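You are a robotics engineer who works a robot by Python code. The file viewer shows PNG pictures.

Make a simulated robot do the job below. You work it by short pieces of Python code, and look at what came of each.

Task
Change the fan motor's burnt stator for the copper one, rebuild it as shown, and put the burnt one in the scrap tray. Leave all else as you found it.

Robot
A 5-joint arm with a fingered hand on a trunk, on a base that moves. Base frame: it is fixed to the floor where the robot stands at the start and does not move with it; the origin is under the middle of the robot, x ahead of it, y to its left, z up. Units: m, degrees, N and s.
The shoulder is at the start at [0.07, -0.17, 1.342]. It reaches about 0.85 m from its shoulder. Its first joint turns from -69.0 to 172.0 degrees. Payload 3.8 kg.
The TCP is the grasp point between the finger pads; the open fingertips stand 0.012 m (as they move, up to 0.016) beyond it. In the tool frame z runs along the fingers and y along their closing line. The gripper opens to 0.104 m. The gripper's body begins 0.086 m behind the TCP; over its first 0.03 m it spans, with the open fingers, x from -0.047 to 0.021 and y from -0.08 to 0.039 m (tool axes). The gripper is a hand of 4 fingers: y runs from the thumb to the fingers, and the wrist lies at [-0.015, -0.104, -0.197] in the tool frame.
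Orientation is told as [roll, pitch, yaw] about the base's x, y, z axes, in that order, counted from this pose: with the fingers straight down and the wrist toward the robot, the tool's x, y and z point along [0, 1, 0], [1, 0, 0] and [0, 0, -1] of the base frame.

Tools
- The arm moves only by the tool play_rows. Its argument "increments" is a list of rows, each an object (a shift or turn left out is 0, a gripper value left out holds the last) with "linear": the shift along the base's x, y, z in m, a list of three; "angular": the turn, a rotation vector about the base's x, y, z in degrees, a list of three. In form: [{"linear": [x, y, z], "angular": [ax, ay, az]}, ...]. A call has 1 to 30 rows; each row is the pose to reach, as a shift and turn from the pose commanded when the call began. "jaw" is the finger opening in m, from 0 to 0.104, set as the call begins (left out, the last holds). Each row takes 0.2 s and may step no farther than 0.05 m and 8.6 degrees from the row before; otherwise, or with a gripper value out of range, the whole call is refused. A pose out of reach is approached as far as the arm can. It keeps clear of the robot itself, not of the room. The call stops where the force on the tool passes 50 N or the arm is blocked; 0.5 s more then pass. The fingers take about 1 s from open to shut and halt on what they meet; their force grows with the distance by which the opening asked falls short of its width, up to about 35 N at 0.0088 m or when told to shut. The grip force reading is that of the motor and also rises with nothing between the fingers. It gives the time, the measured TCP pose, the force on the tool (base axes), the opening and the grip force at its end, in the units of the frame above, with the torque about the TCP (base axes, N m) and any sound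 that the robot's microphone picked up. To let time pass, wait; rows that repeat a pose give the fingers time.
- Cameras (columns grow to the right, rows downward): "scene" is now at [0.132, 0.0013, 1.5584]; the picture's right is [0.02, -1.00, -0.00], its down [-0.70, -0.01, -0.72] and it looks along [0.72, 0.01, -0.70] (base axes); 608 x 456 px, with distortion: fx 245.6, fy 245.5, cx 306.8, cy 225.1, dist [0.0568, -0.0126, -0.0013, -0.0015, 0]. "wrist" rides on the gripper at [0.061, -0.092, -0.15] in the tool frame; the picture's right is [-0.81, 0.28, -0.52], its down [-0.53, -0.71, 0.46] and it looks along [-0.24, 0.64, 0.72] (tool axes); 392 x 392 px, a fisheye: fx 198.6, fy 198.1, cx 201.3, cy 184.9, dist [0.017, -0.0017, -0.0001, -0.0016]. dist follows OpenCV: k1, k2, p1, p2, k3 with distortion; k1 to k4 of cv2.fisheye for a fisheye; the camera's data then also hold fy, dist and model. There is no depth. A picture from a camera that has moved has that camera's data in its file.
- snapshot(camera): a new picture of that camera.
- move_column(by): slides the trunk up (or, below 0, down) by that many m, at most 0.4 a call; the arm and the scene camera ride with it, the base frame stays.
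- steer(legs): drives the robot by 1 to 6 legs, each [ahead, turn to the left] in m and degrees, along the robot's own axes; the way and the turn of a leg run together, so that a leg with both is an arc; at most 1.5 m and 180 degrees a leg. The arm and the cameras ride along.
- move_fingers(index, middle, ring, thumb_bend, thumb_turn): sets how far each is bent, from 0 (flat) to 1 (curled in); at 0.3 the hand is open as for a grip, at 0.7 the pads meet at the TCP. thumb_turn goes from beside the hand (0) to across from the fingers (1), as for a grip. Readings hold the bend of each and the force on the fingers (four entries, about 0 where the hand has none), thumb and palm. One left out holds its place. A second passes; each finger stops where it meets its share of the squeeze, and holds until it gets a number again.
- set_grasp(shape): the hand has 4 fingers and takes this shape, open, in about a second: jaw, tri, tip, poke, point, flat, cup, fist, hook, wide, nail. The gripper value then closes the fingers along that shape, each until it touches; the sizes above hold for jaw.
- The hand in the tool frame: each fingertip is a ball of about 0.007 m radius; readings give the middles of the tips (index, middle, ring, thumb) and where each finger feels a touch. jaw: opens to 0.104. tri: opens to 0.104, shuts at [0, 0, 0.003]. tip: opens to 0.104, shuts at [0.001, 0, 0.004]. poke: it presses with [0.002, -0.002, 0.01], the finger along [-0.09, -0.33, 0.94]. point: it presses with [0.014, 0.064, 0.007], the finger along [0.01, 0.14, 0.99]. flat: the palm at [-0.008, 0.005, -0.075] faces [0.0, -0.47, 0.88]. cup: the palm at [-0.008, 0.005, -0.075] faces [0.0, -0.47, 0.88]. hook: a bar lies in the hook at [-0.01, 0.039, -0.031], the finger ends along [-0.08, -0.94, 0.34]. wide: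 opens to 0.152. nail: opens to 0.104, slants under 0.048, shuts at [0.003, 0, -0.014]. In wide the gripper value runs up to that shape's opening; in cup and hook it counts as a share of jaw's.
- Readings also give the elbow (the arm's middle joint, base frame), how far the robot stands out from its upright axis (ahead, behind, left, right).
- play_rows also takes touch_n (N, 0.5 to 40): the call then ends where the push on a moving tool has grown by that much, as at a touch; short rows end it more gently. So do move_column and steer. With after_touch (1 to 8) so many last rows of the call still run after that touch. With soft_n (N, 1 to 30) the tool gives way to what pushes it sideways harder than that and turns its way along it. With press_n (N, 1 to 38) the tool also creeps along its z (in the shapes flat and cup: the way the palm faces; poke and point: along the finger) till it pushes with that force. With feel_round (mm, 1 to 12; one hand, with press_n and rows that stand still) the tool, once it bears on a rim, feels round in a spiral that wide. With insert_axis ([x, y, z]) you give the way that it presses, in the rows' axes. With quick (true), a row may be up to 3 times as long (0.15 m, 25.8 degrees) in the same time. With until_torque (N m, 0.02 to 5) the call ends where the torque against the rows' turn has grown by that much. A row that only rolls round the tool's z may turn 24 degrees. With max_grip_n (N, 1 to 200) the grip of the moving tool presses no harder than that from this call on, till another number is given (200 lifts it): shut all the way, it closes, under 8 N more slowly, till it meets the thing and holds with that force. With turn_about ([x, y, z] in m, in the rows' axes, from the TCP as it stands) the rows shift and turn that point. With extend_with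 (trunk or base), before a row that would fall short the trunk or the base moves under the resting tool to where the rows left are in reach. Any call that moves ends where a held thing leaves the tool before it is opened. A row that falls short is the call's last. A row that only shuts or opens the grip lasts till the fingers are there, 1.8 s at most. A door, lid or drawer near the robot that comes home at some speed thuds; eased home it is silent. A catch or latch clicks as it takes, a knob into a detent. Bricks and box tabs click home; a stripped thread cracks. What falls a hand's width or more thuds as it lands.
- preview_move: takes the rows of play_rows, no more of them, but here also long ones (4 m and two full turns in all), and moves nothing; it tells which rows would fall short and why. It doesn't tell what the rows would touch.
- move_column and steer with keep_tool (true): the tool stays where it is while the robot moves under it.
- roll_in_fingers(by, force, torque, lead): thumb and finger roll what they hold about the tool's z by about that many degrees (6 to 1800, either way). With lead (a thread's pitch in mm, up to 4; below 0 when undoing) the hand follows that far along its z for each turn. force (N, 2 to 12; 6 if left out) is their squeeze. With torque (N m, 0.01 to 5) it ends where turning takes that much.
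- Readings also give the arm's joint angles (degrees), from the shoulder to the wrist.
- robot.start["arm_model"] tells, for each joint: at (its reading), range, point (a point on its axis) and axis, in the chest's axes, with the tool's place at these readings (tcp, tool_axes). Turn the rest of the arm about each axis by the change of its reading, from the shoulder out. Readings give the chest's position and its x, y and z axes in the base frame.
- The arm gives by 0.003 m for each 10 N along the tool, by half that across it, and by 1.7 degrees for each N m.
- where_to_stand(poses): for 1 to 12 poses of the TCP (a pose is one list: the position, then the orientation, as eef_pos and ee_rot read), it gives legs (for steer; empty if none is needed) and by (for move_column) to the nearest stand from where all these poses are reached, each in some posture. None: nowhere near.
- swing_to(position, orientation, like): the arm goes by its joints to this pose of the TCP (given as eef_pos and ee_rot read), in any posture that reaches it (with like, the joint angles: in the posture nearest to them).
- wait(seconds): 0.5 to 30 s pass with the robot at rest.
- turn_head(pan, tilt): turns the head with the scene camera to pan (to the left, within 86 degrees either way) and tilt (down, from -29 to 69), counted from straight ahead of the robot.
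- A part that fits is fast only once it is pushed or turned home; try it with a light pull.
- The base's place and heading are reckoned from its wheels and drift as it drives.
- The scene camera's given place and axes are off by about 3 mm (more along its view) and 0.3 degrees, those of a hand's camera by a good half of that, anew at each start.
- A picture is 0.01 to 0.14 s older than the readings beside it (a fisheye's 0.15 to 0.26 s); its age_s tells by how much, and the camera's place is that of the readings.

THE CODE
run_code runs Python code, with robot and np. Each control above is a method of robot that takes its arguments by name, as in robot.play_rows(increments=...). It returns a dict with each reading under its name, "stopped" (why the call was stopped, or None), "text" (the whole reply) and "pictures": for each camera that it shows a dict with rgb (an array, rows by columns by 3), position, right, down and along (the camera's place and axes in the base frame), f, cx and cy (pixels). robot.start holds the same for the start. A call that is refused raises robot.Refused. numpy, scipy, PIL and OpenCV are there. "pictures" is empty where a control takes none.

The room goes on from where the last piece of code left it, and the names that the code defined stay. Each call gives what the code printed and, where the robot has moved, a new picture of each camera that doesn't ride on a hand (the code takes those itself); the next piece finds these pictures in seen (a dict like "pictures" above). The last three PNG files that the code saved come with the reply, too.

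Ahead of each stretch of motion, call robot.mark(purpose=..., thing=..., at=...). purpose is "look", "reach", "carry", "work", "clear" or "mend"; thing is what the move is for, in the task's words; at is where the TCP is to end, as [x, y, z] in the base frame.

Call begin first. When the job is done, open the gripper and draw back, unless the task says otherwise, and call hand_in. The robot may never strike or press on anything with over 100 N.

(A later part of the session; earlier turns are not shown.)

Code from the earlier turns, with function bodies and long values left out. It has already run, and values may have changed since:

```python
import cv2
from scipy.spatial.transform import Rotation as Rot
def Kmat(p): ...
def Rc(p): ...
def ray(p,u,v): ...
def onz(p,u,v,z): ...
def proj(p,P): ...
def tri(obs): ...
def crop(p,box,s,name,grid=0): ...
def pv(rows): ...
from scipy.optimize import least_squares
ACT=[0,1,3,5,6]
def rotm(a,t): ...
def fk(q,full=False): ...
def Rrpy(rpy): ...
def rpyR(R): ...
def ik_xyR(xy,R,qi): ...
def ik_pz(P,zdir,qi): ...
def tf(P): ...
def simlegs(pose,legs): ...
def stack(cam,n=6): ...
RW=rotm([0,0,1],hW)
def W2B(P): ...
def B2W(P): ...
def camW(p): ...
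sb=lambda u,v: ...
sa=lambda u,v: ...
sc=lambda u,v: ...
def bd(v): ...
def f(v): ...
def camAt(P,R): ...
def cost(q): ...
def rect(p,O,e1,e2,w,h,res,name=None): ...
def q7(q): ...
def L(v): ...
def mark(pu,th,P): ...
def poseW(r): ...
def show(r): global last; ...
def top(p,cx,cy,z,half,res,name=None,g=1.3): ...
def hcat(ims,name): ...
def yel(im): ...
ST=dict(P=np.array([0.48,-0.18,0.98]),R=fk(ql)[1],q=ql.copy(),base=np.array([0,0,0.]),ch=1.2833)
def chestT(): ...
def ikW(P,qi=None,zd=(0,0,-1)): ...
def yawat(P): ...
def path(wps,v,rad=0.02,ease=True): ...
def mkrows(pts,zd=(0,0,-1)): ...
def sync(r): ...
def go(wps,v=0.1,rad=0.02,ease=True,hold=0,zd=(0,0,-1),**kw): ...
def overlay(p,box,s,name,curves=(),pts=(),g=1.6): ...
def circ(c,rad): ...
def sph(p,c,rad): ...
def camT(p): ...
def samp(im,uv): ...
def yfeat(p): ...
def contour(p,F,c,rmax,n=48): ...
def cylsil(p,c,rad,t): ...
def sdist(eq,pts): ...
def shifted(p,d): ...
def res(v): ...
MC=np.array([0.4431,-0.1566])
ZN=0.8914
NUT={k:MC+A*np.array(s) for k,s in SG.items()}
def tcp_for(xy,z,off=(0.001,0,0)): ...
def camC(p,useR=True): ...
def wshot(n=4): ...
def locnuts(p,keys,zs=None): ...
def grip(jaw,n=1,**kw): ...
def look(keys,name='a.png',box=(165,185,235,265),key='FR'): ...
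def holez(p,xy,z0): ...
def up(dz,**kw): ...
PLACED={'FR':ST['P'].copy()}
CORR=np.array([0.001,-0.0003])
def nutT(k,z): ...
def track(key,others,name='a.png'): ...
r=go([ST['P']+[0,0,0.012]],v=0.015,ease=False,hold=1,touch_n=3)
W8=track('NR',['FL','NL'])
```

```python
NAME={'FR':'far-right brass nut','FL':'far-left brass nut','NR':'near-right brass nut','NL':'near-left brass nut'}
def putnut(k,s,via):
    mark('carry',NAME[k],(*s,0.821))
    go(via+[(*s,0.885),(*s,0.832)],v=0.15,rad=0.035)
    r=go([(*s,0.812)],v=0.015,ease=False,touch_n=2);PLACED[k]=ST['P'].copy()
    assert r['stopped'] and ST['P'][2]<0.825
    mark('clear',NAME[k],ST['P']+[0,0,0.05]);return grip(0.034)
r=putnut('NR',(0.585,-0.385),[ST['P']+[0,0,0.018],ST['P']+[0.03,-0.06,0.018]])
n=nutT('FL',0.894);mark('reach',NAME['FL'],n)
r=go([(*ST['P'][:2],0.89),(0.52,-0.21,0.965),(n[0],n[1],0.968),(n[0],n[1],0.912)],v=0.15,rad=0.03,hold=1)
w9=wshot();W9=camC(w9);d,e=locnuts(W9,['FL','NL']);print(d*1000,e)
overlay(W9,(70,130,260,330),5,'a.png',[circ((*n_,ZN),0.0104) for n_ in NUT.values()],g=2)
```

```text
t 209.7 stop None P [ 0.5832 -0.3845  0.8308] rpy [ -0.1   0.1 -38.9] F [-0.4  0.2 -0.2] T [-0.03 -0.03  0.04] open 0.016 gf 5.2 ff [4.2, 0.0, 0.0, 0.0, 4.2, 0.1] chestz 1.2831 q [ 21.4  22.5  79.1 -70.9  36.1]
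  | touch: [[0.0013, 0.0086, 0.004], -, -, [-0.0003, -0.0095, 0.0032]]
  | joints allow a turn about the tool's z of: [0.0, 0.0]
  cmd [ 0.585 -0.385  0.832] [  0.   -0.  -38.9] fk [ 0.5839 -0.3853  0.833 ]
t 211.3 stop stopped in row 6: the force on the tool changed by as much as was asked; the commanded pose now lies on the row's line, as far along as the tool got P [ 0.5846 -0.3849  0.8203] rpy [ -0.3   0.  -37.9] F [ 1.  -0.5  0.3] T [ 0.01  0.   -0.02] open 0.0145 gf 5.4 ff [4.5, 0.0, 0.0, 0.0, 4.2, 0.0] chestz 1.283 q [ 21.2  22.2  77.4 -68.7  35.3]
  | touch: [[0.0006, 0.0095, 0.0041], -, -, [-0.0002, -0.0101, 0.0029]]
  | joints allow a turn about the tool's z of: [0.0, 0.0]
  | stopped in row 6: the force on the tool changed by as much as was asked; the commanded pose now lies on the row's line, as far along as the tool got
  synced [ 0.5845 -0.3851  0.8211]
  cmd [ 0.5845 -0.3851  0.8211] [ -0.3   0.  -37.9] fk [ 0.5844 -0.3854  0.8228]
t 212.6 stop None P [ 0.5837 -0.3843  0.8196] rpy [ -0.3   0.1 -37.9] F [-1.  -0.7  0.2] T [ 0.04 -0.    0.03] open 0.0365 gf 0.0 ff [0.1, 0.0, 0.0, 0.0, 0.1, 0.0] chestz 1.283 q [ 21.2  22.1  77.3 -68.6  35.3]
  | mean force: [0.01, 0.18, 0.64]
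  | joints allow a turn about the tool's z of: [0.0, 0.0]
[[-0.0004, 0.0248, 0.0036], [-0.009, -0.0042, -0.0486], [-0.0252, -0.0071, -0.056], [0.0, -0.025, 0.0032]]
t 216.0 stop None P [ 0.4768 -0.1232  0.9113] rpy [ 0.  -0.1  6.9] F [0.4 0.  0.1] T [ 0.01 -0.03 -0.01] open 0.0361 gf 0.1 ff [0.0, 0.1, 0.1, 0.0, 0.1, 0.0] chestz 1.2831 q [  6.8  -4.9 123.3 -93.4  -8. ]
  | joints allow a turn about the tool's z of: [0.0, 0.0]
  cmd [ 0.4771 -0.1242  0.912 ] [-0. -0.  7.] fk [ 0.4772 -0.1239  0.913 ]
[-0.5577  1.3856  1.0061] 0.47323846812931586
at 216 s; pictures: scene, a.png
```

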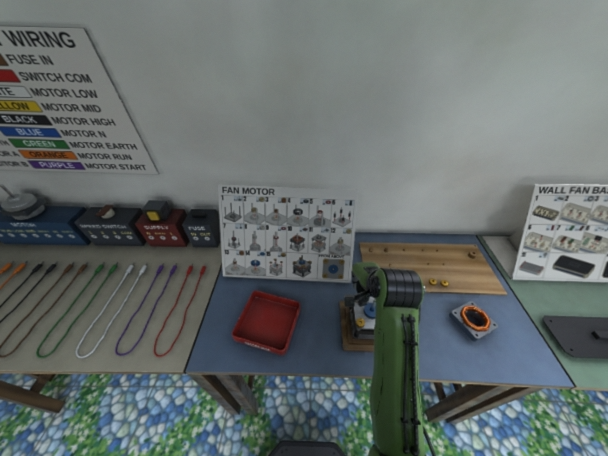

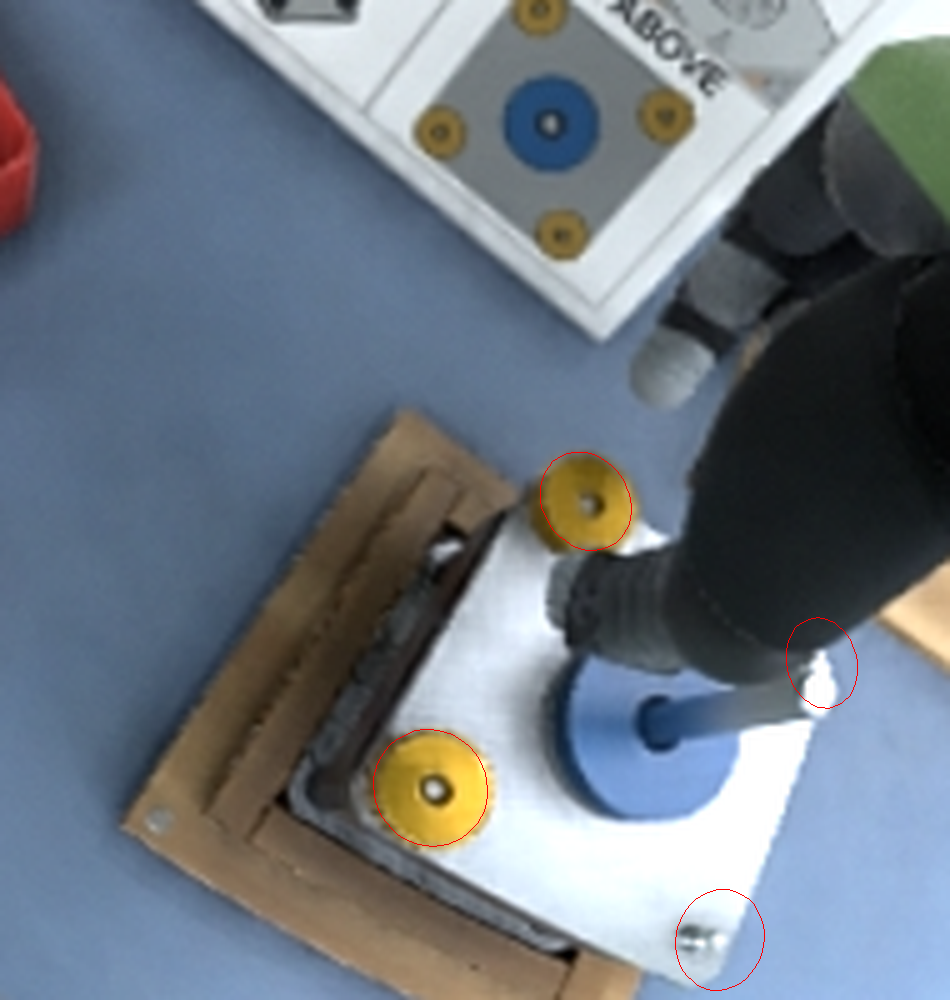

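```python
r=go([nutT('FL',0.894)+[-0.0003,-0.0006,0]],v=0.03,touch_n=3,hold=1)
assert r['stopped'] is None
mark('work',NAME['FL'],nutT('FL',0.896))
track('FL',[],'c.png')
r=robot.roll_in_fingers(by=-380,force=10);show(r)
track('FL',[],'b.png')
if r['stopped'] is None:
    r=robot.roll_in_fingers(by=-380,force=6);show(r)
    track('FL',[],'a.png')
```

```text
t 217.6 stop None P [ 0.4765 -0.1248  0.8952] rpy [0.2 0.  6.6] F [ 0.1 -0.7 -0.5] T [-0.01 -0.    0.03] open 0.0361 gf 0.0 ff [0.1, 0.0, 0.1, 0.0, 0.0, 0.1] chestz 1.2831 q [  5.   -4.7 121.4 -89.6  -7.6]
  | joints allow a turn about the tool's z of: [0.0, 0.0]
  cmd [ 0.4768 -0.1248  0.894 ] [-0.  -0.   6.6] fk [ 0.477  -0.1246  0.8955]
  rise 2.60 mm, side 1.70 px [197.5696 224.2706] cmd z 0.894
t 244.3 stop None P [ 0.4765 -0.1251  0.8952] rpy [0.2 0.  6.6] F [-0.2  0.7 -0.1] T [0. 0. 0.] open 0.026 gf 0.1 ff [0.1, 0.1, 0.1, 0.0, 0.0, 0.0] chestz 1.2831 q [  5.   -4.7 121.4 -89.6  -7.7]
  | mean force: [-0.24, -0.12, -0.03]
  | fingers rolled: -378.0
  | strokes: 12
  rise 2.25 mm, side 1.07 px [197.067  223.8391] cmd z 0.894
t 271.0 stop None P [ 0.4764 -0.1247  0.8942] rpy [0.2 0.  6.6] F [ 0.5 -0.4 -0.1] T [-0.02 -0.03 -0.05] open 0.026 gf 0.0 ff [0.0, 0.0, 0.0, 0.0, 0.0, 0.0] chestz 1.2831 q [  5.   -4.7 121.5 -89.7  -7.6]
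  | mean force: [0.62, 0.08, -0.13]
  | fingers rolled: -377.0
  | strokes: 12
  rise 3.50 mm, side 0.56 px [197.455  223.0006] cmd z 0.894
at 271 s; pictures: scene, c.png, b.png, a.png
```

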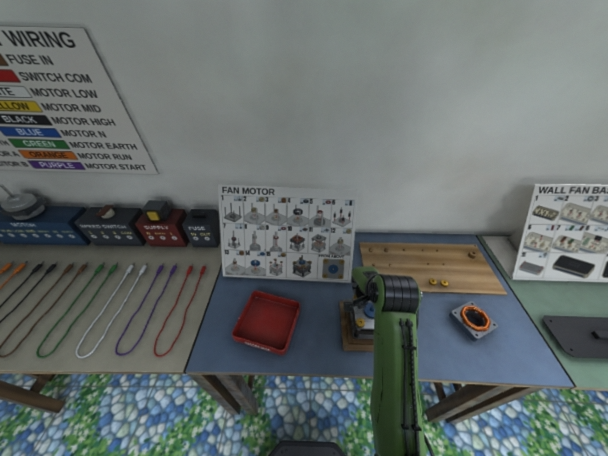

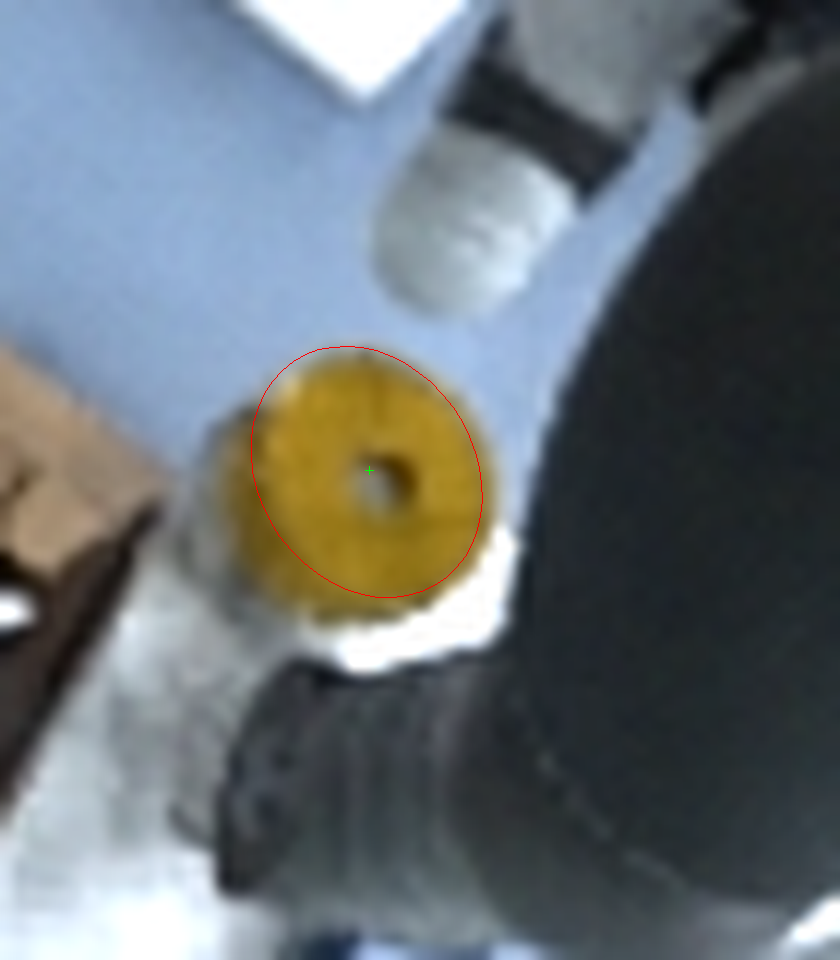

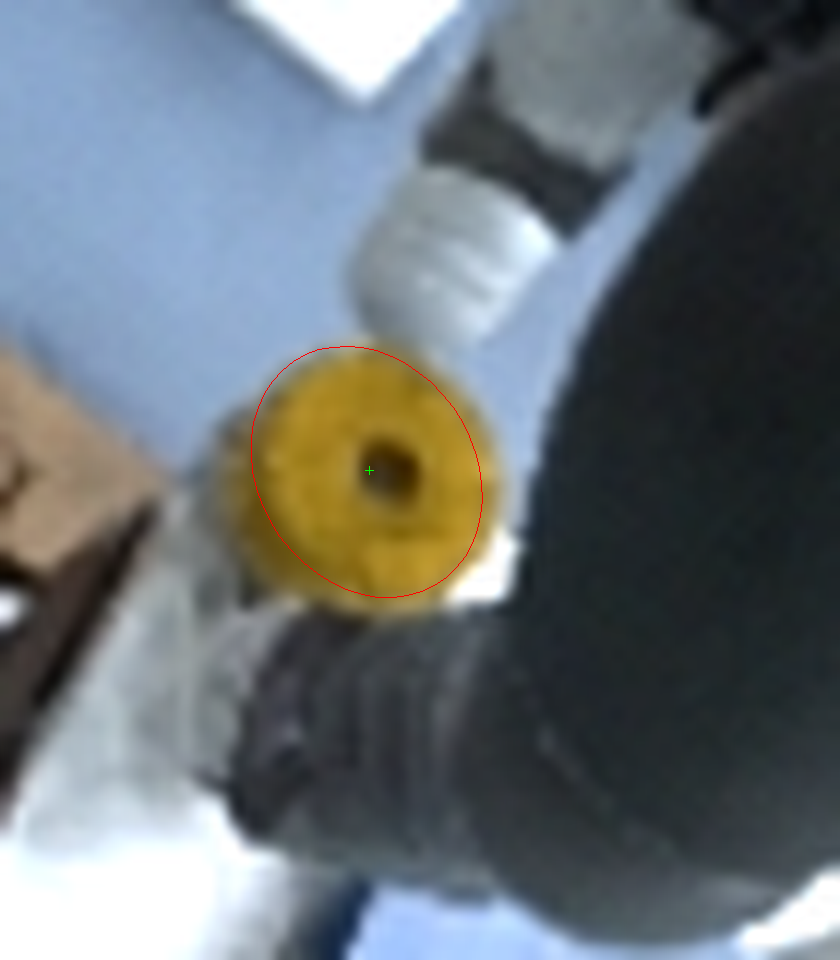

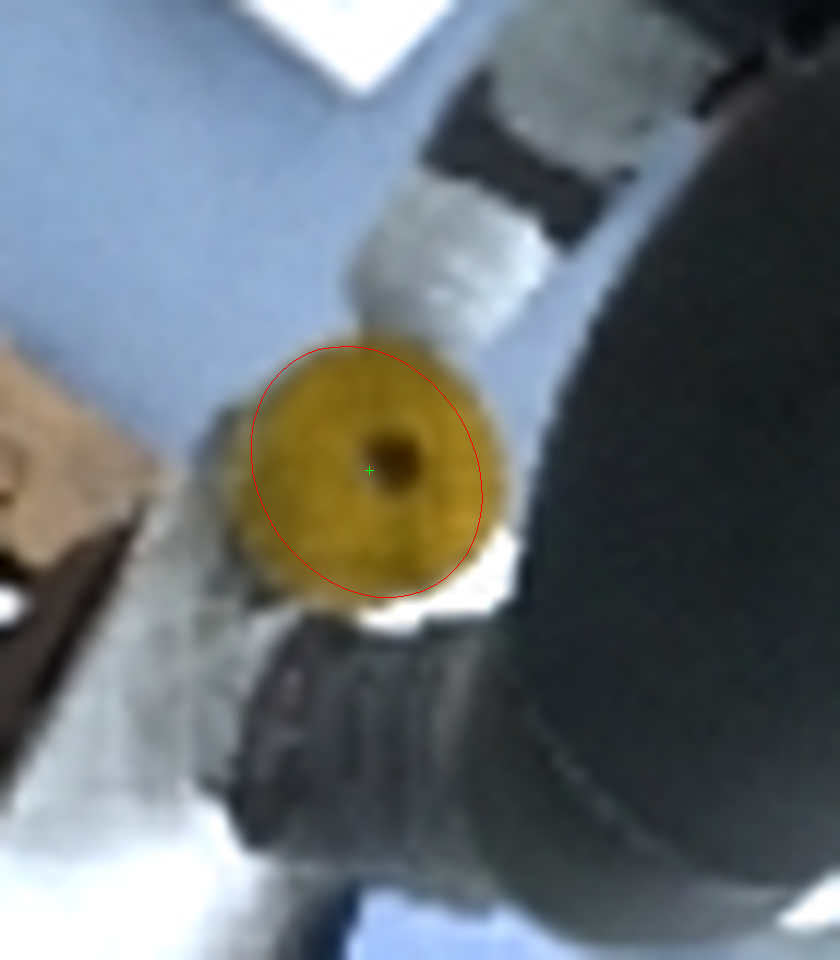

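```python
r=up(0.0015)
r=robot.roll_in_fingers(by=-330,force=6);show(r)
track('FL',[],'b.png')
r=grip(0.0,max_grip_n=5)
r=go([ST['P']+[0,0,0.012]],v=0.015,ease=False,hold=1,touch_n=3);print(r['fingertips'])
W8=track('FL',[])
```

```text
t 271.7 stop None P [ 0.4777 -0.1258  0.8957] rpy [0.2 0.  6.6] F [-0.7 -0.6 -0.2] T [ 0.02  0.05 -0.01] open 0.0261 gf 0.0 ff [0.0, 0.0, 0.0, 0.0, 0.0, 0.0] chestz 1.2831 q [  5.   -4.7 121.6 -89.9  -7.6]
  | joints allow a turn about the tool's z of: [0.0, 0.0]
  cmd [ 0.4768 -0.1248  0.8955] [-0.  -0.   6.6] fk [ 0.4761 -0.1247  0.8962]
t 294.4 stop None P [ 0.4777 -0.1258  0.8956] rpy [0.2 0.  6.6] F [-0.1  0.3 -0.3] T [-0.02 -0.   -0.02] open 0.0232 gf 0.0 ff [0.0, 0.0, 0.0, 0.0, 0.0, 0.0] chestz 1.2831 q [  5.   -4.7 121.6 -89.9  -7.6]
  | mean force: [1.73, -0.57, 0.4]
  | fingers rolled: -329.0
  | strokes: 10
  rise 4.25 mm, side 1.04 px [197.2966 223.6561] cmd z 0.8955
t 295.7 stop None P [ 0.4781 -0.1258  0.8956] rpy [ 0.2 -0.1  6.6] F [ 1.  -0.  -0.5] T [ 0.01 -0.04  0.01] open 0.0135 gf 4.7 ff [6.2, 0.0, 0.0, 0.0, 4.7, 0.0] chestz 1.2831 q [  5.1  -4.7 121.6 -89.9  -7.6]
  | mean force: [0.6, -0.19, 0.4]
  | touch: [[0.0001, 0.0107, 0.0042], -, -, [0.0017, -0.0096, 0.0027]]
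  | joints allow a turn about the tool's z of: [0.0, 0.0]
[[-0.0009, 0.0139, 0.0043], [-0.0092, -0.0042, -0.0529], [-0.0249, -0.0066, -0.0602], [0.0, -0.0153, 0.0029]]
t 297.1 stop None P [ 0.4759 -0.1261  0.9086] rpy [ 0.2 -0.1  6.6] F [-1.8  0.1  0.7] T [-0.01 -0.02  0.01] open 0.0136 gf 5.3 ff [5.3, 0.1, 0.2, 0.0, 5.3, 0.1] chestz 1.2831 q [  6.2  -4.7 123.1 -92.6  -7.5]
  | touch: [[0.0001, 0.009, 0.004], -, -, [0.0011, -0.0119, 0.0028]]
  | joints allow a turn about the tool's z of: [0.0, 0.0]
  cmd [ 0.4768 -0.1248  0.9075] [-0.  -0.   6.8] fk [ 0.476  -0.125   0.9089]
[[-0.0009, 0.0139, 0.0043], [-0.0091, -0.0031, -0.0568], [-0.0247, -0.0041, -0.0642], [0.0, -0.0153, 0.0029]]
  rise 2.95 mm, side 6.60 px [193.4211 232.5581] cmd z 0.9075
at 297 s; pictures: scene, b.png, a.png
```

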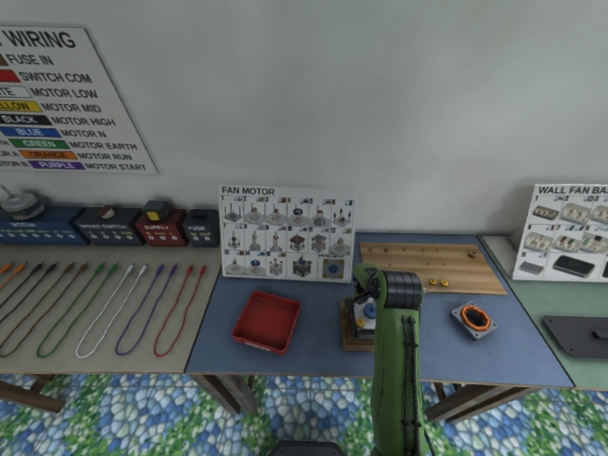

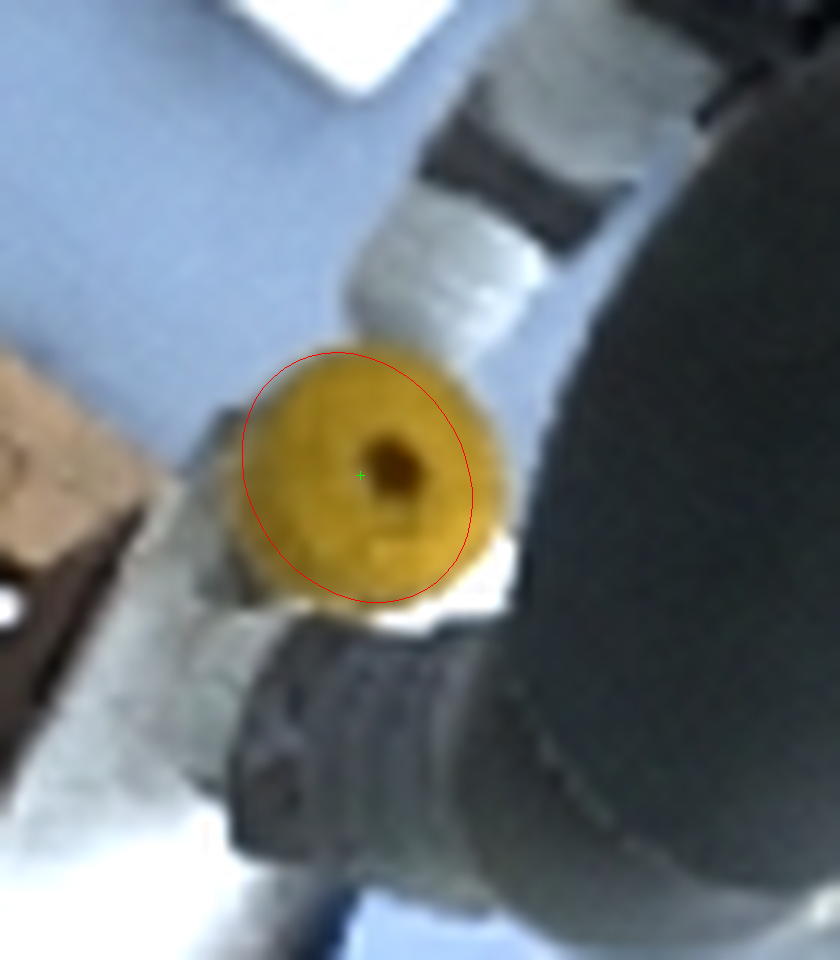

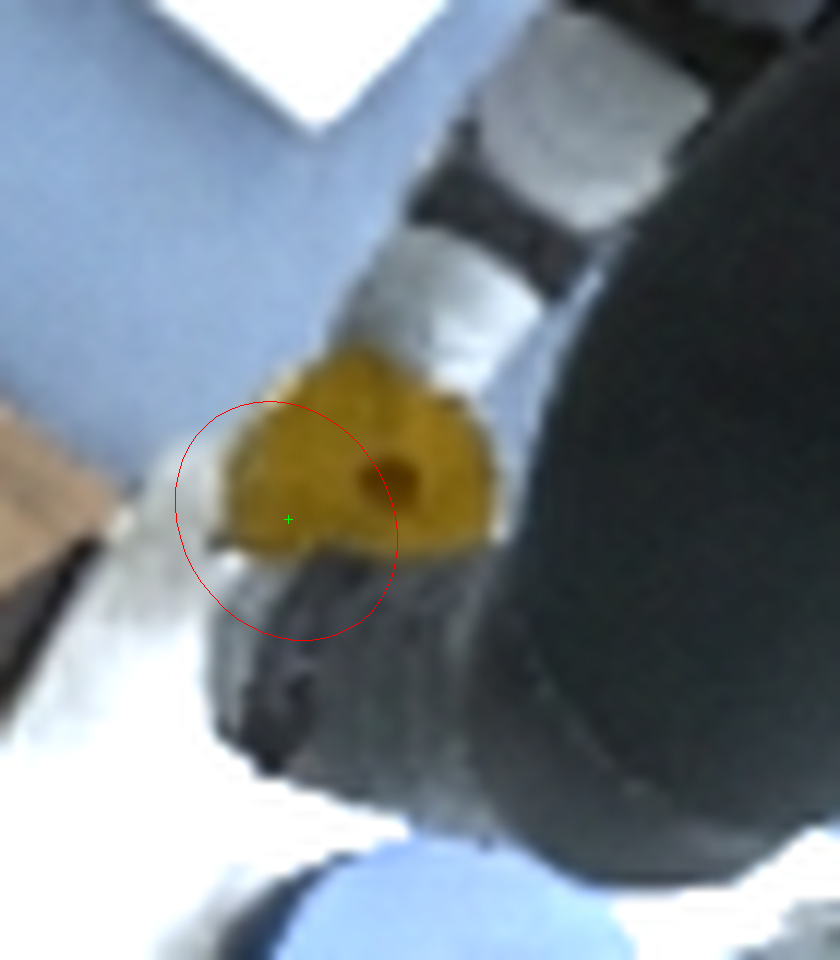

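```python
def rebase(r,old):
    # carry the commanded pose along with the base
    c0,R0_=old;cb=B2W(r['chest position']);ax=RW.T@np.array(r['chest axes'][0])
    ST['base']=np.array([cb[0],cb[1],np.degrees(np.arctan2(ax[1],ax[0]))]);c1,R1=chestT()
    ST['P']=c1+R1@R0_.T@(ST['P']-c0);ST['R']=R1@R0_.T@ST['R'];print('base',ST['base'],'cmd',ST['P'],rpyR(ST['R']).round(1))
def drive(legs,**kw):
    old=chestT();r=robot.steer(legs=legs,**kw);show(r);rebase(r,old);return r
PREF=camW(stack('scene',6))
mark('carry',NAME['FL'],(0.59,-0.35,0.821))
r=go([ST['P']+[0,0,0.058]],v=0.08)
r=drive([[0,-13]])
P8=camW(stack('scene',6))
for P in [(0.59,-0.35,0.821),(*NUT['NL'],0.894),(*NUT['NL'],0.962)]: print(yawat(P))
```

```text
t 298.3 stop None P [ 0.4762 -0.1239  0.9668] rpy [ 0.  -0.3  7.4] F [-0.4  0.8 -0.5] T [-0.01 -0.03  0.02] open 0.0136 gf 4.9 ff [5.3, 0.0, 0.0, 0.0, 5.3, 0.0] chestz 1.283 q [  13.1   -4.9  128.8 -105.    -8. ]
  | touch: [[0.0002, 0.0087, 0.0032], -, -, [0.0006, -0.0107, 0.0028]]
  | joints allow a turn about the tool's z of: [0.0, 0.0]
  cmd [ 0.4768 -0.1248  0.9655] [-0.  -0.   7.5] fk [ 0.4761 -0.1253  0.9677]
t 299.7 stop None P [ 0.435  -0.231   0.9652] rpy [ 0.  -0.1 -5.9] F [ 0.4  0.7 -0.3] T [0.01 0.   0.01] open 0.0137 gf 5.3 ff [5.3, 0.1, 0.0, 0.0, 5.3, 0.0] chestz 1.2831 q [  13.    -4.9  128.7 -104.9   -8. ]
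  | touch: [[-0.0002, 0.0081, 0.0037], -, -, [0.0012, -0.0105, 0.0027]]
base [ -0.0004   0.0003 -13.3422] cmd [ 0.4348 -0.2312  0.9655] [-0.  -0.  -5.8]
(np.float64(-20.72), np.float64(0.0), array([ 30.,   4.,  68., -62.,   6.]))
(np.float64(18.57), np.float64(0.0), array([ -1., -22., 125., -93., -38.]))
(np.float64(23.71), np.float64(0.0), array([   8.,  -23.,  131., -110.,  -40.]))
at 300 s; pictures: scene
```

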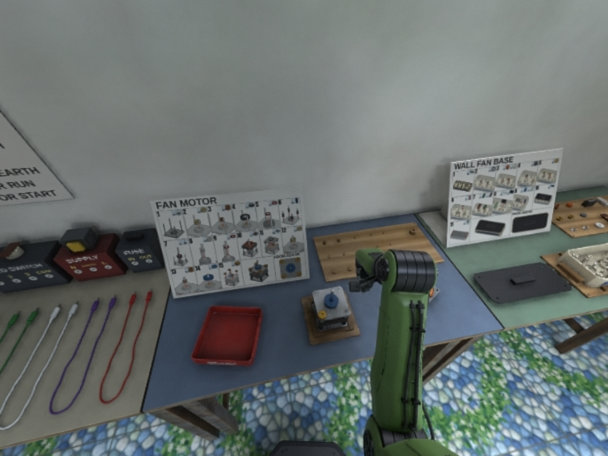

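```python
def register(pa,pb,x0=0.8,y0=0.5,w=1.3,h=0.55,res=0.001,z=0.808,excl=()):
    O=np.array([x0,y0,z]);e1=np.array([0,-1.,0]);e2=np.array([-1.,0,0])
    a,b=[rect(p,O,e1,e2,w,h,res).astype(np.float32) for p in (pa,pb)]
    ga,gb=[cv2.GaussianBlur(np.log(i.mean(2)+10),(0,0),1.5)-cv2.GaussianBlur(np.log(i.mean(2)+10),(0,0),10) for i in (a,b)]
    src=[];dst=[];R_=22;S_=14
    for v in range(40,ga.shape[0]-40,20):
        for u in range(40,ga.shape[1]-40,20):
            if not(0.30<x0-v*res<0.58 or (y0-u*res<-0.17 and 0.30<x0-v*res<0.77)): continue
            t=ga[v-R_:v+R_,u-R_:u+R_];gx,gy=np.gradient(t);ev=np.linalg.eigvalsh([[(gx*gx).mean(),(gx*gy).mean()],[(gx*gy).mean(),(gy*gy).mean()]])
            if ev[0]<2e-5: continue
            m=cv2.matchTemplate(gb[v-R_-S_:v+R_+S_,u-R_-S_:u+R_+S_],t,cv2.TM_CCOEFF_NORMED);_,mx,_,(i,j)=cv2.minMaxLoc(m)
            if mx<0.9 or min(i,j)==0 or max(i,j)>=2*S_: continue
            di=0.5*(m[j,i-1]-m[j,i+1])/(m[j,i-1]-2*m[j,i]+m[j,i+1]);dj=0.5*(m[j-1,i]-m[j+1,i])/(m[j-1,i]-2*m[j,i]+m[j+1,i])
            src.append([x0-v*res,y0-u*res]);dst.append([x0-(v+j+dj-S_)*res,y0-(u+i+di-S_)*res])
    src=np.array(src);dst=np.array(dst)
    f=lambda v:((dst-MC)@rotm([0,0,1],v[2])[:2,:2].T+MC+v[:2]-src).ravel()*1000
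    rr=least_squares(f,[0,0,0],loss='cauchy',f_scale=0.5,x_scale=0.001);print('reg n',len(src),'shift at motor mm',rr.x[:2]*1000,'deg',np.degrees(rr.x[2]),'med',np.median(np.abs(rr.fun)));return rr.x
reg=register(PREF,P8)
w9=wshot();W9=camC(w9);W9r=camW(w9)
overlay(W9,(40,100,230,300),5,'a.png',[circ((*n_,ZN),0.0104) for n_ in NUT.values()]+[circ((*MC,0.893),0.019),circ((*MC,0.938),0.004)],[(*n_,ZN-.001) for n_ in NUT.values()],g=2)
print(W9r['position']-W9['position'])
```

```text
reg n 245 shift at motor mm [0.5054 2.5969] deg 0.29382483804168724 med 0.4518554478548098
[0.0001 0.0021 0.0005]
at 300 s; pictures: a.png
```

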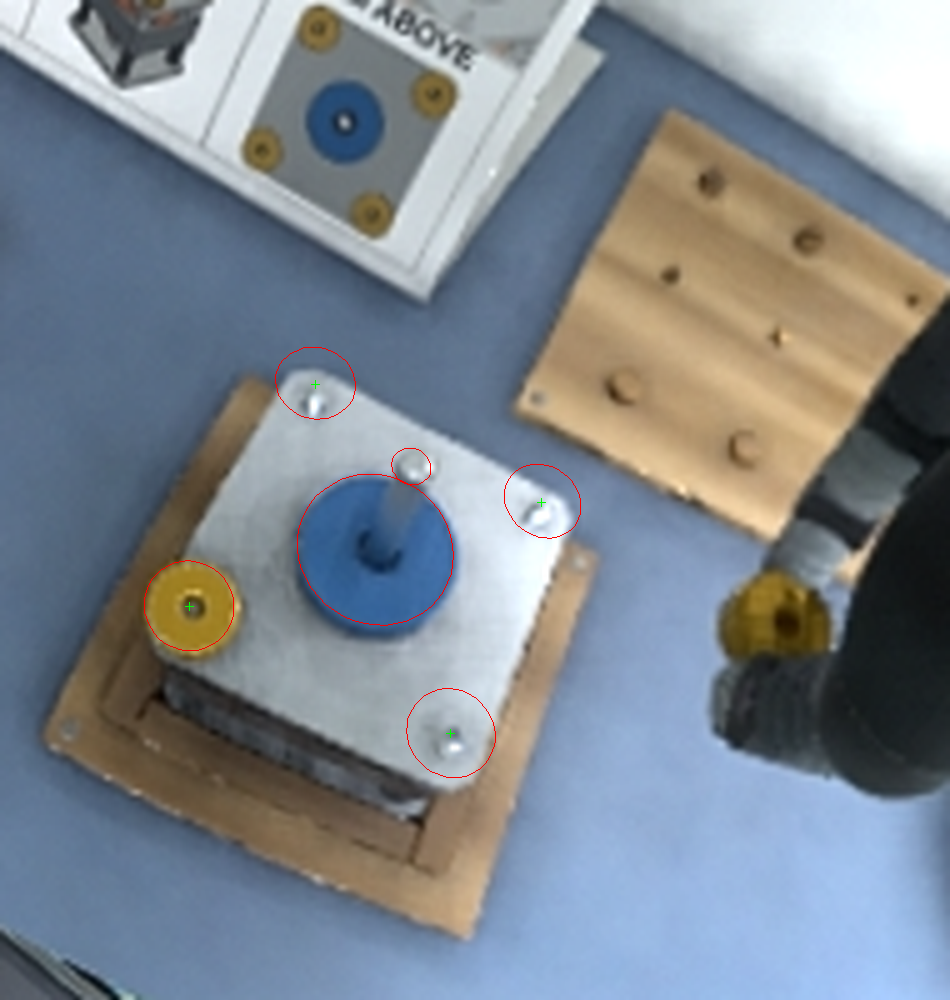

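```python
r=putnut('FL',(0.59,-0.35),[(0.50,-0.28,0.95)])
n=nutT('NL',0.8945)+[0,-0.0008,0];mark('reach',NAME['NL'],n);print(yawat((n[0],n[1],0.963)))
r=go([(*ST['P'][:2],0.89),(0.49,-0.22,0.963),(n[0],n[1],0.963),(n[0],n[1],0.955)],v=0.15,rad=0.03,hold=1)
w9=wshot();W9=camC(w9)
overlay(W9,(100,130,290,330),5,'a.png',[circ((*n_,ZN),0.0104) for n_ in NUT.values()]+[circ((*MC,0.893),0.019),circ((*MC,0.938),0.004)],[(*n_,ZN-.001) for n_ in NUT.values()],g=2)
```

```text
t 301.8 stop None P [ 0.5904 -0.3494  0.8316] rpy [ -0.   -0.1 -20.7] F [ 0.3  0.7 -0.1] T [-0.03  0.01  0.04] open 0.0137 gf 4.5 ff [5.1, 0.0, 0.0, 0.0, 5.2, 0.0] chestz 1.2831 q [ 30.2   4.5  70.8 -64.2   6.6]
  | touch: [[0.0003, 0.0091, 0.0039], -, -, [0.0014, -0.0112, 0.0033]]
  | joints allow a turn about the tool's z of: [0.0, 0.0]
  cmd [ 0.59  -0.35   0.832] [  0.   -0.  -20.8] fk [ 0.59   -0.3497  0.8337]
t 303.6 stop stopped in row 6: the force on the tool changed by as much as was asked; the commanded pose now lies on the row's line, as far along as the tool got P [ 0.5906 -0.3484  0.8205] rpy [  0.1  -0.2 -20.7] F [ 0.4 -0.3  0.5] T [ 0.05 -0.05  0.01] open 0.014 gf 4.8 ff [6.3, 0.1, 0.0, 0.0, 5.4, 0.1] chestz 1.283 q [ 29.9   4.5  68.9 -62.    6.6]
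  | touch: [[-0.0005, 0.0118, 0.0054], -, -, [0.0003, -0.01, 0.0032]]
  | joints allow a turn about the tool's z of: [0.0, 0.0]
  | stopped in row 6: the force on the tool changed by as much as was asked; the commanded pose now lies on the row's line, as far along as the tool got
  synced [ 0.5899 -0.3493  0.8206]
  cmd [ 0.5899 -0.3493  0.8206] [  0.1  -0.2 -20.7] fk [ 0.5892 -0.3502  0.8217]
t 305.6 stop None P [ 0.5906 -0.3488  0.8205] rpy [  0.1  -0.2 -20.7] F [ 0.3  1.  -0.3] T [0.01 0.   0.  ] open 0.032 gf 0.1 ff [0.2, 0.1, 0.0, 0.0, 0.0, 0.0] chestz 1.2831 q [ 29.9   4.5  68.9 -62.    6.6]
  | mean force: [-0.03, 0.04, 0.12]
  | joints allow a turn about the tool's z of: [0.0, 0.0]
[[0.0, 0.0237, 0.004], [-0.0088, -0.0037, -0.0481], [-0.0253, -0.0076, -0.0556], [0.0007, -0.0251, 0.0033]]
(np.float64(23.32), np.float64(0.0), array([   8.,  -23.,  131., -110.,  -39.]))
t 307.9 stop None P [ 0.4773 -0.204   0.9624] rpy [0.  0.  2.2] F [-0.1  0.4  0. ] T [ 0.02  0.01 -0.02] open 0.032 gf 0.0 ff [0.0, 0.0, 0.0, 0.1, 0.1, 0.0] chestz 1.2831 q [  17.9   -9.7  119.7 -101.8  -15.5]
  | out of reach, approached as far as the arm can: row 9 (row 9: the arm would meet the robot's body; short by 0.017 m and 3.0 degrees)
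  | joints allow a turn about the tool's z of: [0.0, 0.0]
  synced [ 0.4769 -0.2044  0.9629]
  cmd [ 0.4769 -0.2044  0.9629] [0.  0.  2.2] fk [ 0.4766 -0.2047  0.9644]
at 308 s; pictures: scene, a.png
```

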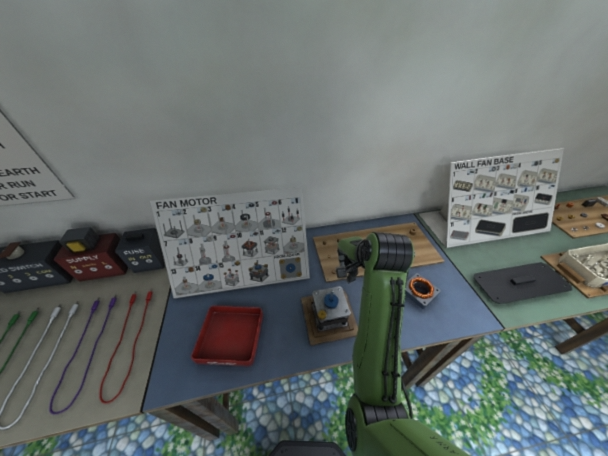

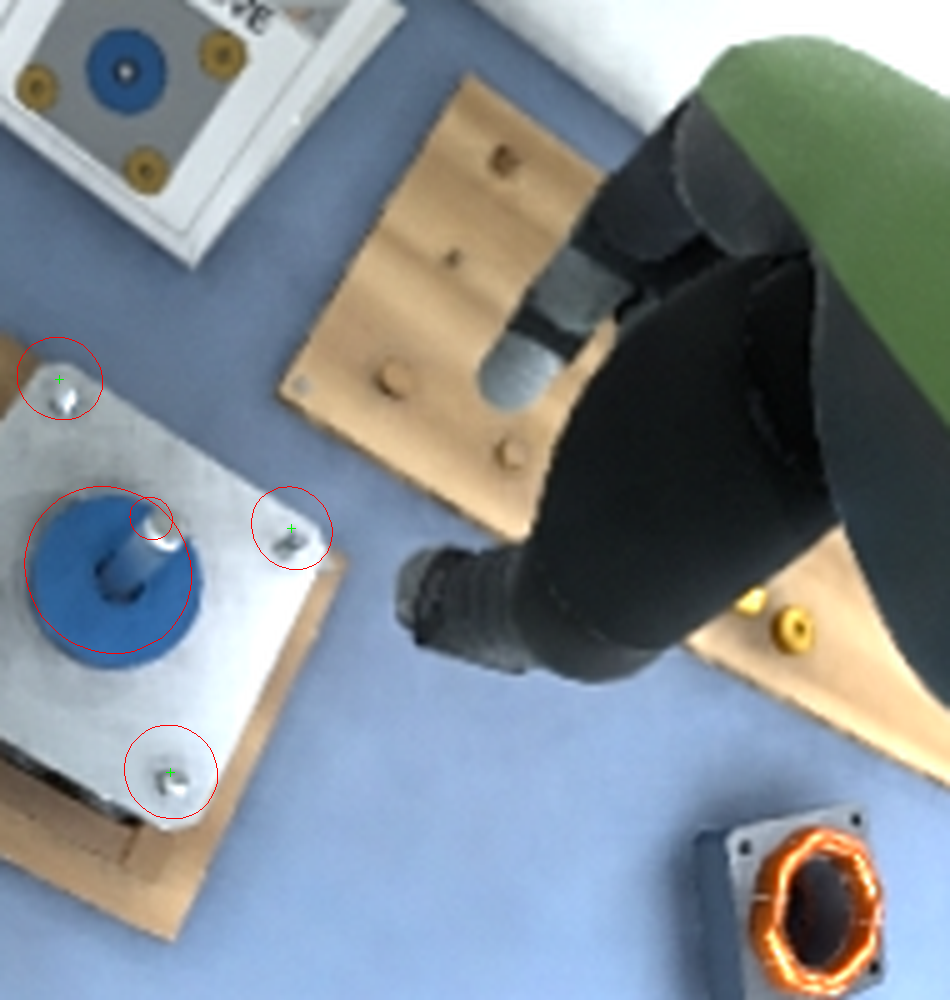

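```python
def pvchest(Pc,zd=(0,0,-1),qi=(0,-5,130,-90,-10)):
    q,e=ik_pz(np.array(Pc),np.array(zd,float),np.array(qi,float));c,Rb=chestT();P=c+Rb@np.array(Pc);R=Rb@fk(q)[1]
    t=robot.preview_move(increments=[{'linear':L(RW@(P-ST['P'])),'angular':L(RW@Rot.from_matrix(R@ST['R'].T).as_rotvec(degrees=True))}])['text'].split('\n')[0]
    return q.round(1),round(e,4),rpyR(fk(q)[1]).round(1),t[:230]
def pvpath(pts,zd=(0,0,-1)):
    rows,pl=mkrows(pts,zd);return robot.preview_move(increments=rows)['text'].split('\n')[0]
def pvchest2(Pc,zd=(0,0,-1)):
    c,Rb=chestT();q1,e=ik_pz(np.array(Pc),np.array(zd,float),np.array((0,-5,130,-90,-10.)));rows=[]
    for t in np.linspace(0,1,13)[1:]:
        P,R=fk(ST['q']+(q1-ST['q'])*t);P=c+Rb@P;R=Rb@R
        rows.append({'linear':L(RW@(P-ST['P'])),'angular':L(RW@Rot.from_matrix(R@ST['R'].T).as_rotvec(degrees=True))})
    return q1.round(1),rpyR(fk(q1)[1]).round(1),robot.preview_move(increments=rows)['text'].split('\n')[0][:200]
def lean(a,yaw=0):
    a=np.radians(a);return rotm([0,0,1],np.radians(yaw))@np.array([0,-np.sin(a),-np.cos(a)])
for z in (0.894,0.962):
    for a in (0,6,8,10):
        print(z,a,pvchest2((0.411,-0.124,z-1.283),lean(a,15)))
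for y in (-0.115,-0.105,-0.095): print(y,pvchest2((0.411,y,0.894-1.283)))
```

```text
0.894 0 (array([ -5.7,  -5.9, 133. , -90.6,  -9.8]), array([-0. , -0. ,  7.3]), 'every row is in reach')
0.894 6 (array([ -5.6,  -7.2, 132.9, -90.7, -21.8]), array([-6. ,  0.2, 16.7]), 'every row is in reach')
0.894 8 (array([ -5.4,  -7.6, 132.8, -91. , -25.9]), array([-8. ,  0.7, 20. ]), 'every row is in reach')
0.894 10 (array([ -5.1,  -8. , 132.7, -91.6, -30.1]), array([-9.9,  1.5, 23.4]), 'every row is in reach')
0.962 0 (array([   3.5,   -6.2,  140.7, -107.6,  -10.3]), array([-0. , -0. ,  8.6]), 'every row is in reach')
0.962 6 (array([   3.8,   -7.5,  140.5, -107.9,  -22.4]), array([-6. ,  0.4, 18.4]), 'every row is in reach')
0.962 8 (array([   4.1,   -7.9,  140.3, -108.4,  -26.6]), array([-7.9,  1. , 21.8]), 'every row is in reach')
0.962 10 (array([   4.4,   -8.3,  140.1, -109.1,  -30.8]), array([-9.8,  1.8, 25.4]), 'every row is in reach')
-0.115 (array([ -5.6,  -7.7, 132.7, -90.7, -12.7]), array([ 0. , -0. ,  9.4]), 'every row is in reach')
-0.105 (array([ -5.4,  -9.5, 132.4, -90.9, -15.9]), array([ 0. , -0. , 11.9]), "would fall short: row 1, 2, 3, 4, 5, 6, 7, 8, 9, 10, 11, 12 (row 1: the arm would meet the robot's body; short by 0.01 m and 0.0 degrees; another posture of the arm reaches the last pose; with extend_")
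-0.095 (array([ -5.3, -11.4, 132. , -91.1, -19.1]), array([ 0. , -0. , 14.4]), "would fall short: row 1, 2, 3, 4, 5, 6, 7, 8, 9, 10, 11, 12 (row 1: the arm would meet the robot's body; short by 0.01 m and 0.0 degrees; no clear posture reaches the last pose from here; with extend_")
at 308 s; pictures: scene
```

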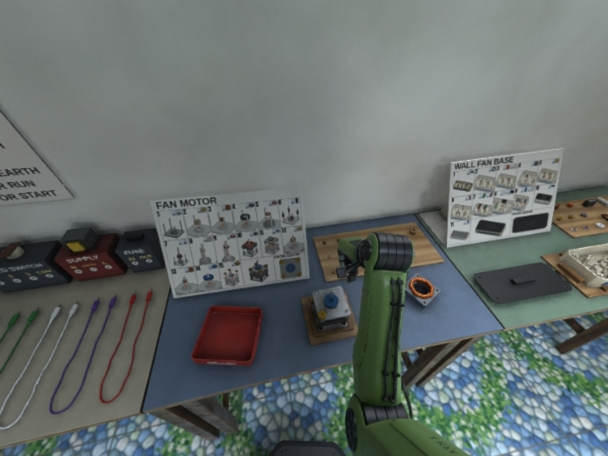

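```python
DOWN=np.array([0,0,-1.]);ST['zd']=DOWN.copy()
def mkrows(pts,zd=None,zf=(0,0.7)):
    z0=ST['zd'];z1=z0 if zd is None else np.array(zd,float);rows=[];q=ST['q'];pl=[]
    for i,P in enumerate(pts):
        t=np.clip(((i+1)/len(pts)-zf[0])/(zf[1]-zf[0]),0,1);t=t*t*(3-2*t);z=z0*(1-t)+z1*t;z=z/np.linalg.norm(z)
        q,e,R=ikW(P,q,z);assert e<2e-3,('unreachable',P,e,q)
        rows.append({'linear':L(RW@(P-ST['P'])),'angular':L(RW@Rot.from_matrix(R@ST['R'].T).as_rotvec(degrees=True))});pl.append((P,R,q,z))
    return rows,pl
def go(wps,v=0.1,rad=0.02,ease=True,hold=0,zd=None,zf=(0,0.7),dry=False,**kw):
    pts=path(wps,v,rad,ease);rows,pl=mkrows(pts,zd,zf);rows+= [rows[-1]]*hold
    t=robot.preview_move(increments=rows)['text'].split('\n')[0]
    if dry: print(t,len(rows),pl[-1][2].round(1),rpyR(pl[-1][1]).round(1));return
    assert t.startswith('every row'),t
    r=robot.play_rows(increments=rows,**kw);show(r)
    if r['stopped'] is None and 'short' not in r['text']: ST['P'],ST['R'],ST['q'],ST['zd']=pl[-1];ST['ch']=r['chest position'][2]
    else:
        P0=ST['P'].copy();sync(r)
        # the commanded pose lies on the rows' line: snap to it
        line=np.vstack([P0,pts]);fine=np.vstack([np.linspace(line[i],line[i+1],40) for i in range(len(line)-1)]);k=np.linalg.norm(fine-ST['P'],axis=1).argmin()
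        if np.linalg.norm(fine[k]-ST['P'])<0.003 and 'press_n' not in kw:
            ST['P']=fine[k];ST['zd']=pl[min(k//40,len(pl)-1)][3];ST['q'],e,ST['R']=ikW(ST['P'],None,ST['zd'])
    c,Rb=chestT();print('  cmd',ST['P'],rpyR(ST['R']).round(1),'fk',c+Rb@fk(np.array(r['joint angles'])[ACT])[0])
    return r
mark('reach',NAME['NL'],(*NUT['NL'],0.8945))
r=drive([[0,13.3]])
ZL=lean(8,17)
def tcpL(xy,zc,zd,off=(0.0003,0,0.0038)):
    R=ikW((*xy,zc),None,zd)[2];return np.array([*xy,zc])-R@np.array(off)
n=tcpL(NUT['NL']+[0.001,-0.0007],0.8907,ZL);print(n)
r=go([(0.45,-0.112,0.963),(n[0],n[1],0.96),(n[0],n[1],0.94)],v=0.08,rad=0.02,zd=ZL,hold=2)
w9=wshot();W9=camC(w9)
overlay(W9,(110,110,300,310),5,'a.png',[circ((*n_,ZN),0.0104) for n_ in NUT.values()]+[circ((*MC,0.893),0.019),circ((*MC,0.938),0.004)],[(*n_,ZN-.001) for n_ in NUT.values()],g=2)
P8=camW(stack('scene',6));reg=register(PREF,P8)
```

```text
t 309.3 stop None P [ 0.5121 -0.0873  0.9624] rpy [-0.1 -0.1 15.7] F [0.3 0.  0.1] T [ 0.   -0.01 -0.02] open 0.032 gf 0.1 ff [0.1, 0.0, 0.1, 0.1, 0.1, 0.1] chestz 1.2831 q [  17.9   -9.7  119.5 -101.7  -15.5]
base [-0.0007 -0.0002  0.2127] cmd [ 0.5113 -0.0873  0.9629] [ 0.   0.  15.8]
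[ 0.411  -0.1241  0.8945]
t 311.4 stop None P [ 0.4111 -0.124   0.9391] rpy [-8.   0.3 20.8] F [0.2 0.5 0.8] T [-0.03 -0.04  0.02] open 0.032 gf 0.1 ff [0.0, 0.1, 0.0, 0.0, 0.1, 0.0] chestz 1.2831 q [   0.3   -7.5  138.6 -102.2  -25.8]
  | mean force: [-0.16, -0.32, -0.42]
  | joints allow a turn about the tool's z of: [0.0, 0.0]
  cmd [ 0.411  -0.1241  0.94  ] [-8.   0.6 20.9] fk [ 0.4108 -0.1248  0.9411]
reg n 412 shift at motor mm [-0.0967  0.0418] deg 0.00913733316680828 med 0.15792190047342336
at 311 s; pictures: scene, a.png
```

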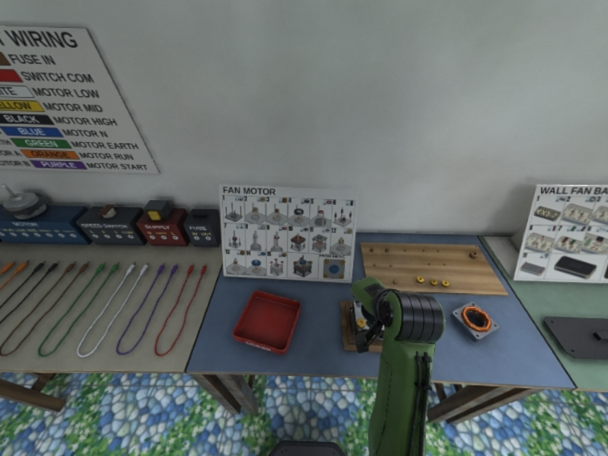

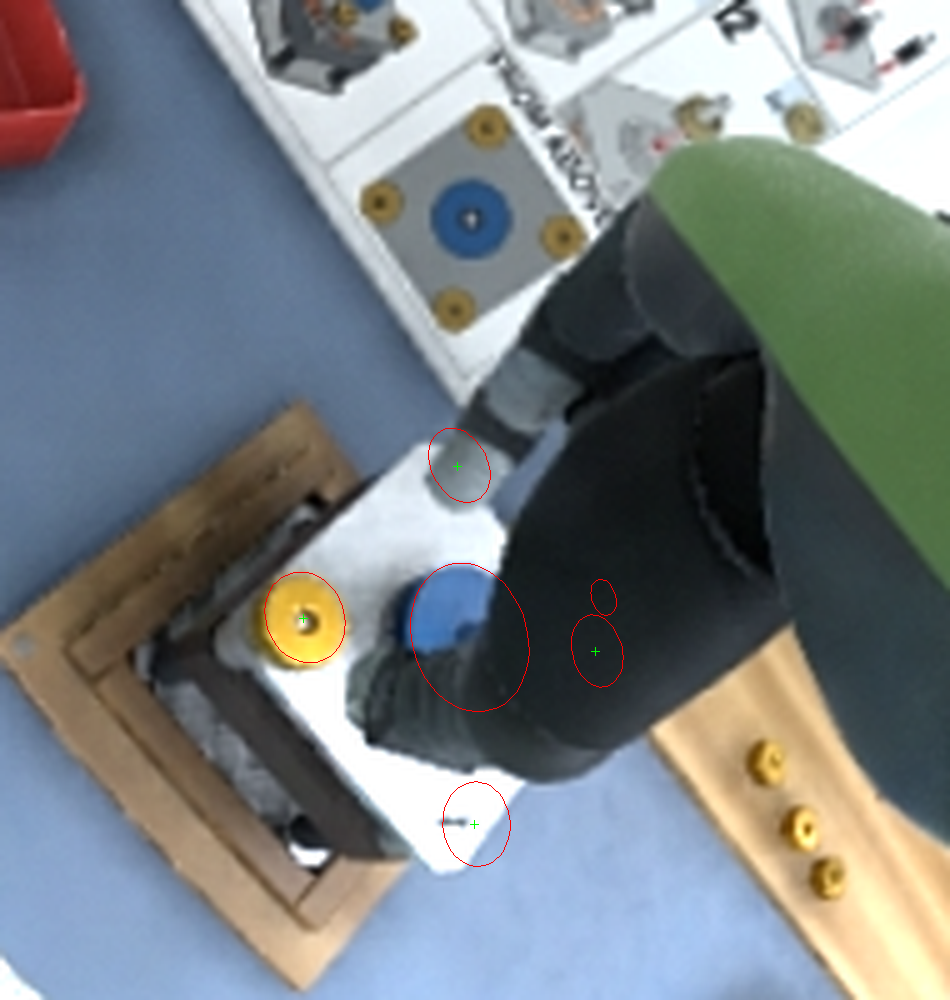

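```python
nNL=np.array([0.4107,-0.1244,0.8948])
r=go([nNL],v=0.025,touch_n=2.5,hold=1);print(r['fingertips'])
W8=track('NL',[])
```

```text
t 314.0 stop None P [ 0.4116 -0.1249  0.8941] rpy [-8.1  0.5 19.8] F [-0.2  0.1  0. ] T [ 0.   -0.01  0.02] open 0.032 gf 0.1 ff [0.0, 0.0, 0.0, 0.0, 0.1, 0.0] chestz 1.2831 q [ -5.3  -7.2 133.1 -91.  -25.4]
  | joints allow a turn about the tool's z of: [0.0, 0.0]
  cmd [ 0.4107 -0.1244  0.8948] [-8.   0.4 19.6] fk [ 0.4116 -0.1251  0.8959]
[[0.0, 0.0237, 0.004], [-0.0088, -0.0037, -0.0481], [-0.0253, -0.0076, -0.0556], [0.0007, -0.0251, 0.0033]]
  rise -0.20 mm, side 1.23 px [195.2458 224.7263] cmd z 0.8948
at 314 s; pictures: scene, a.png
```

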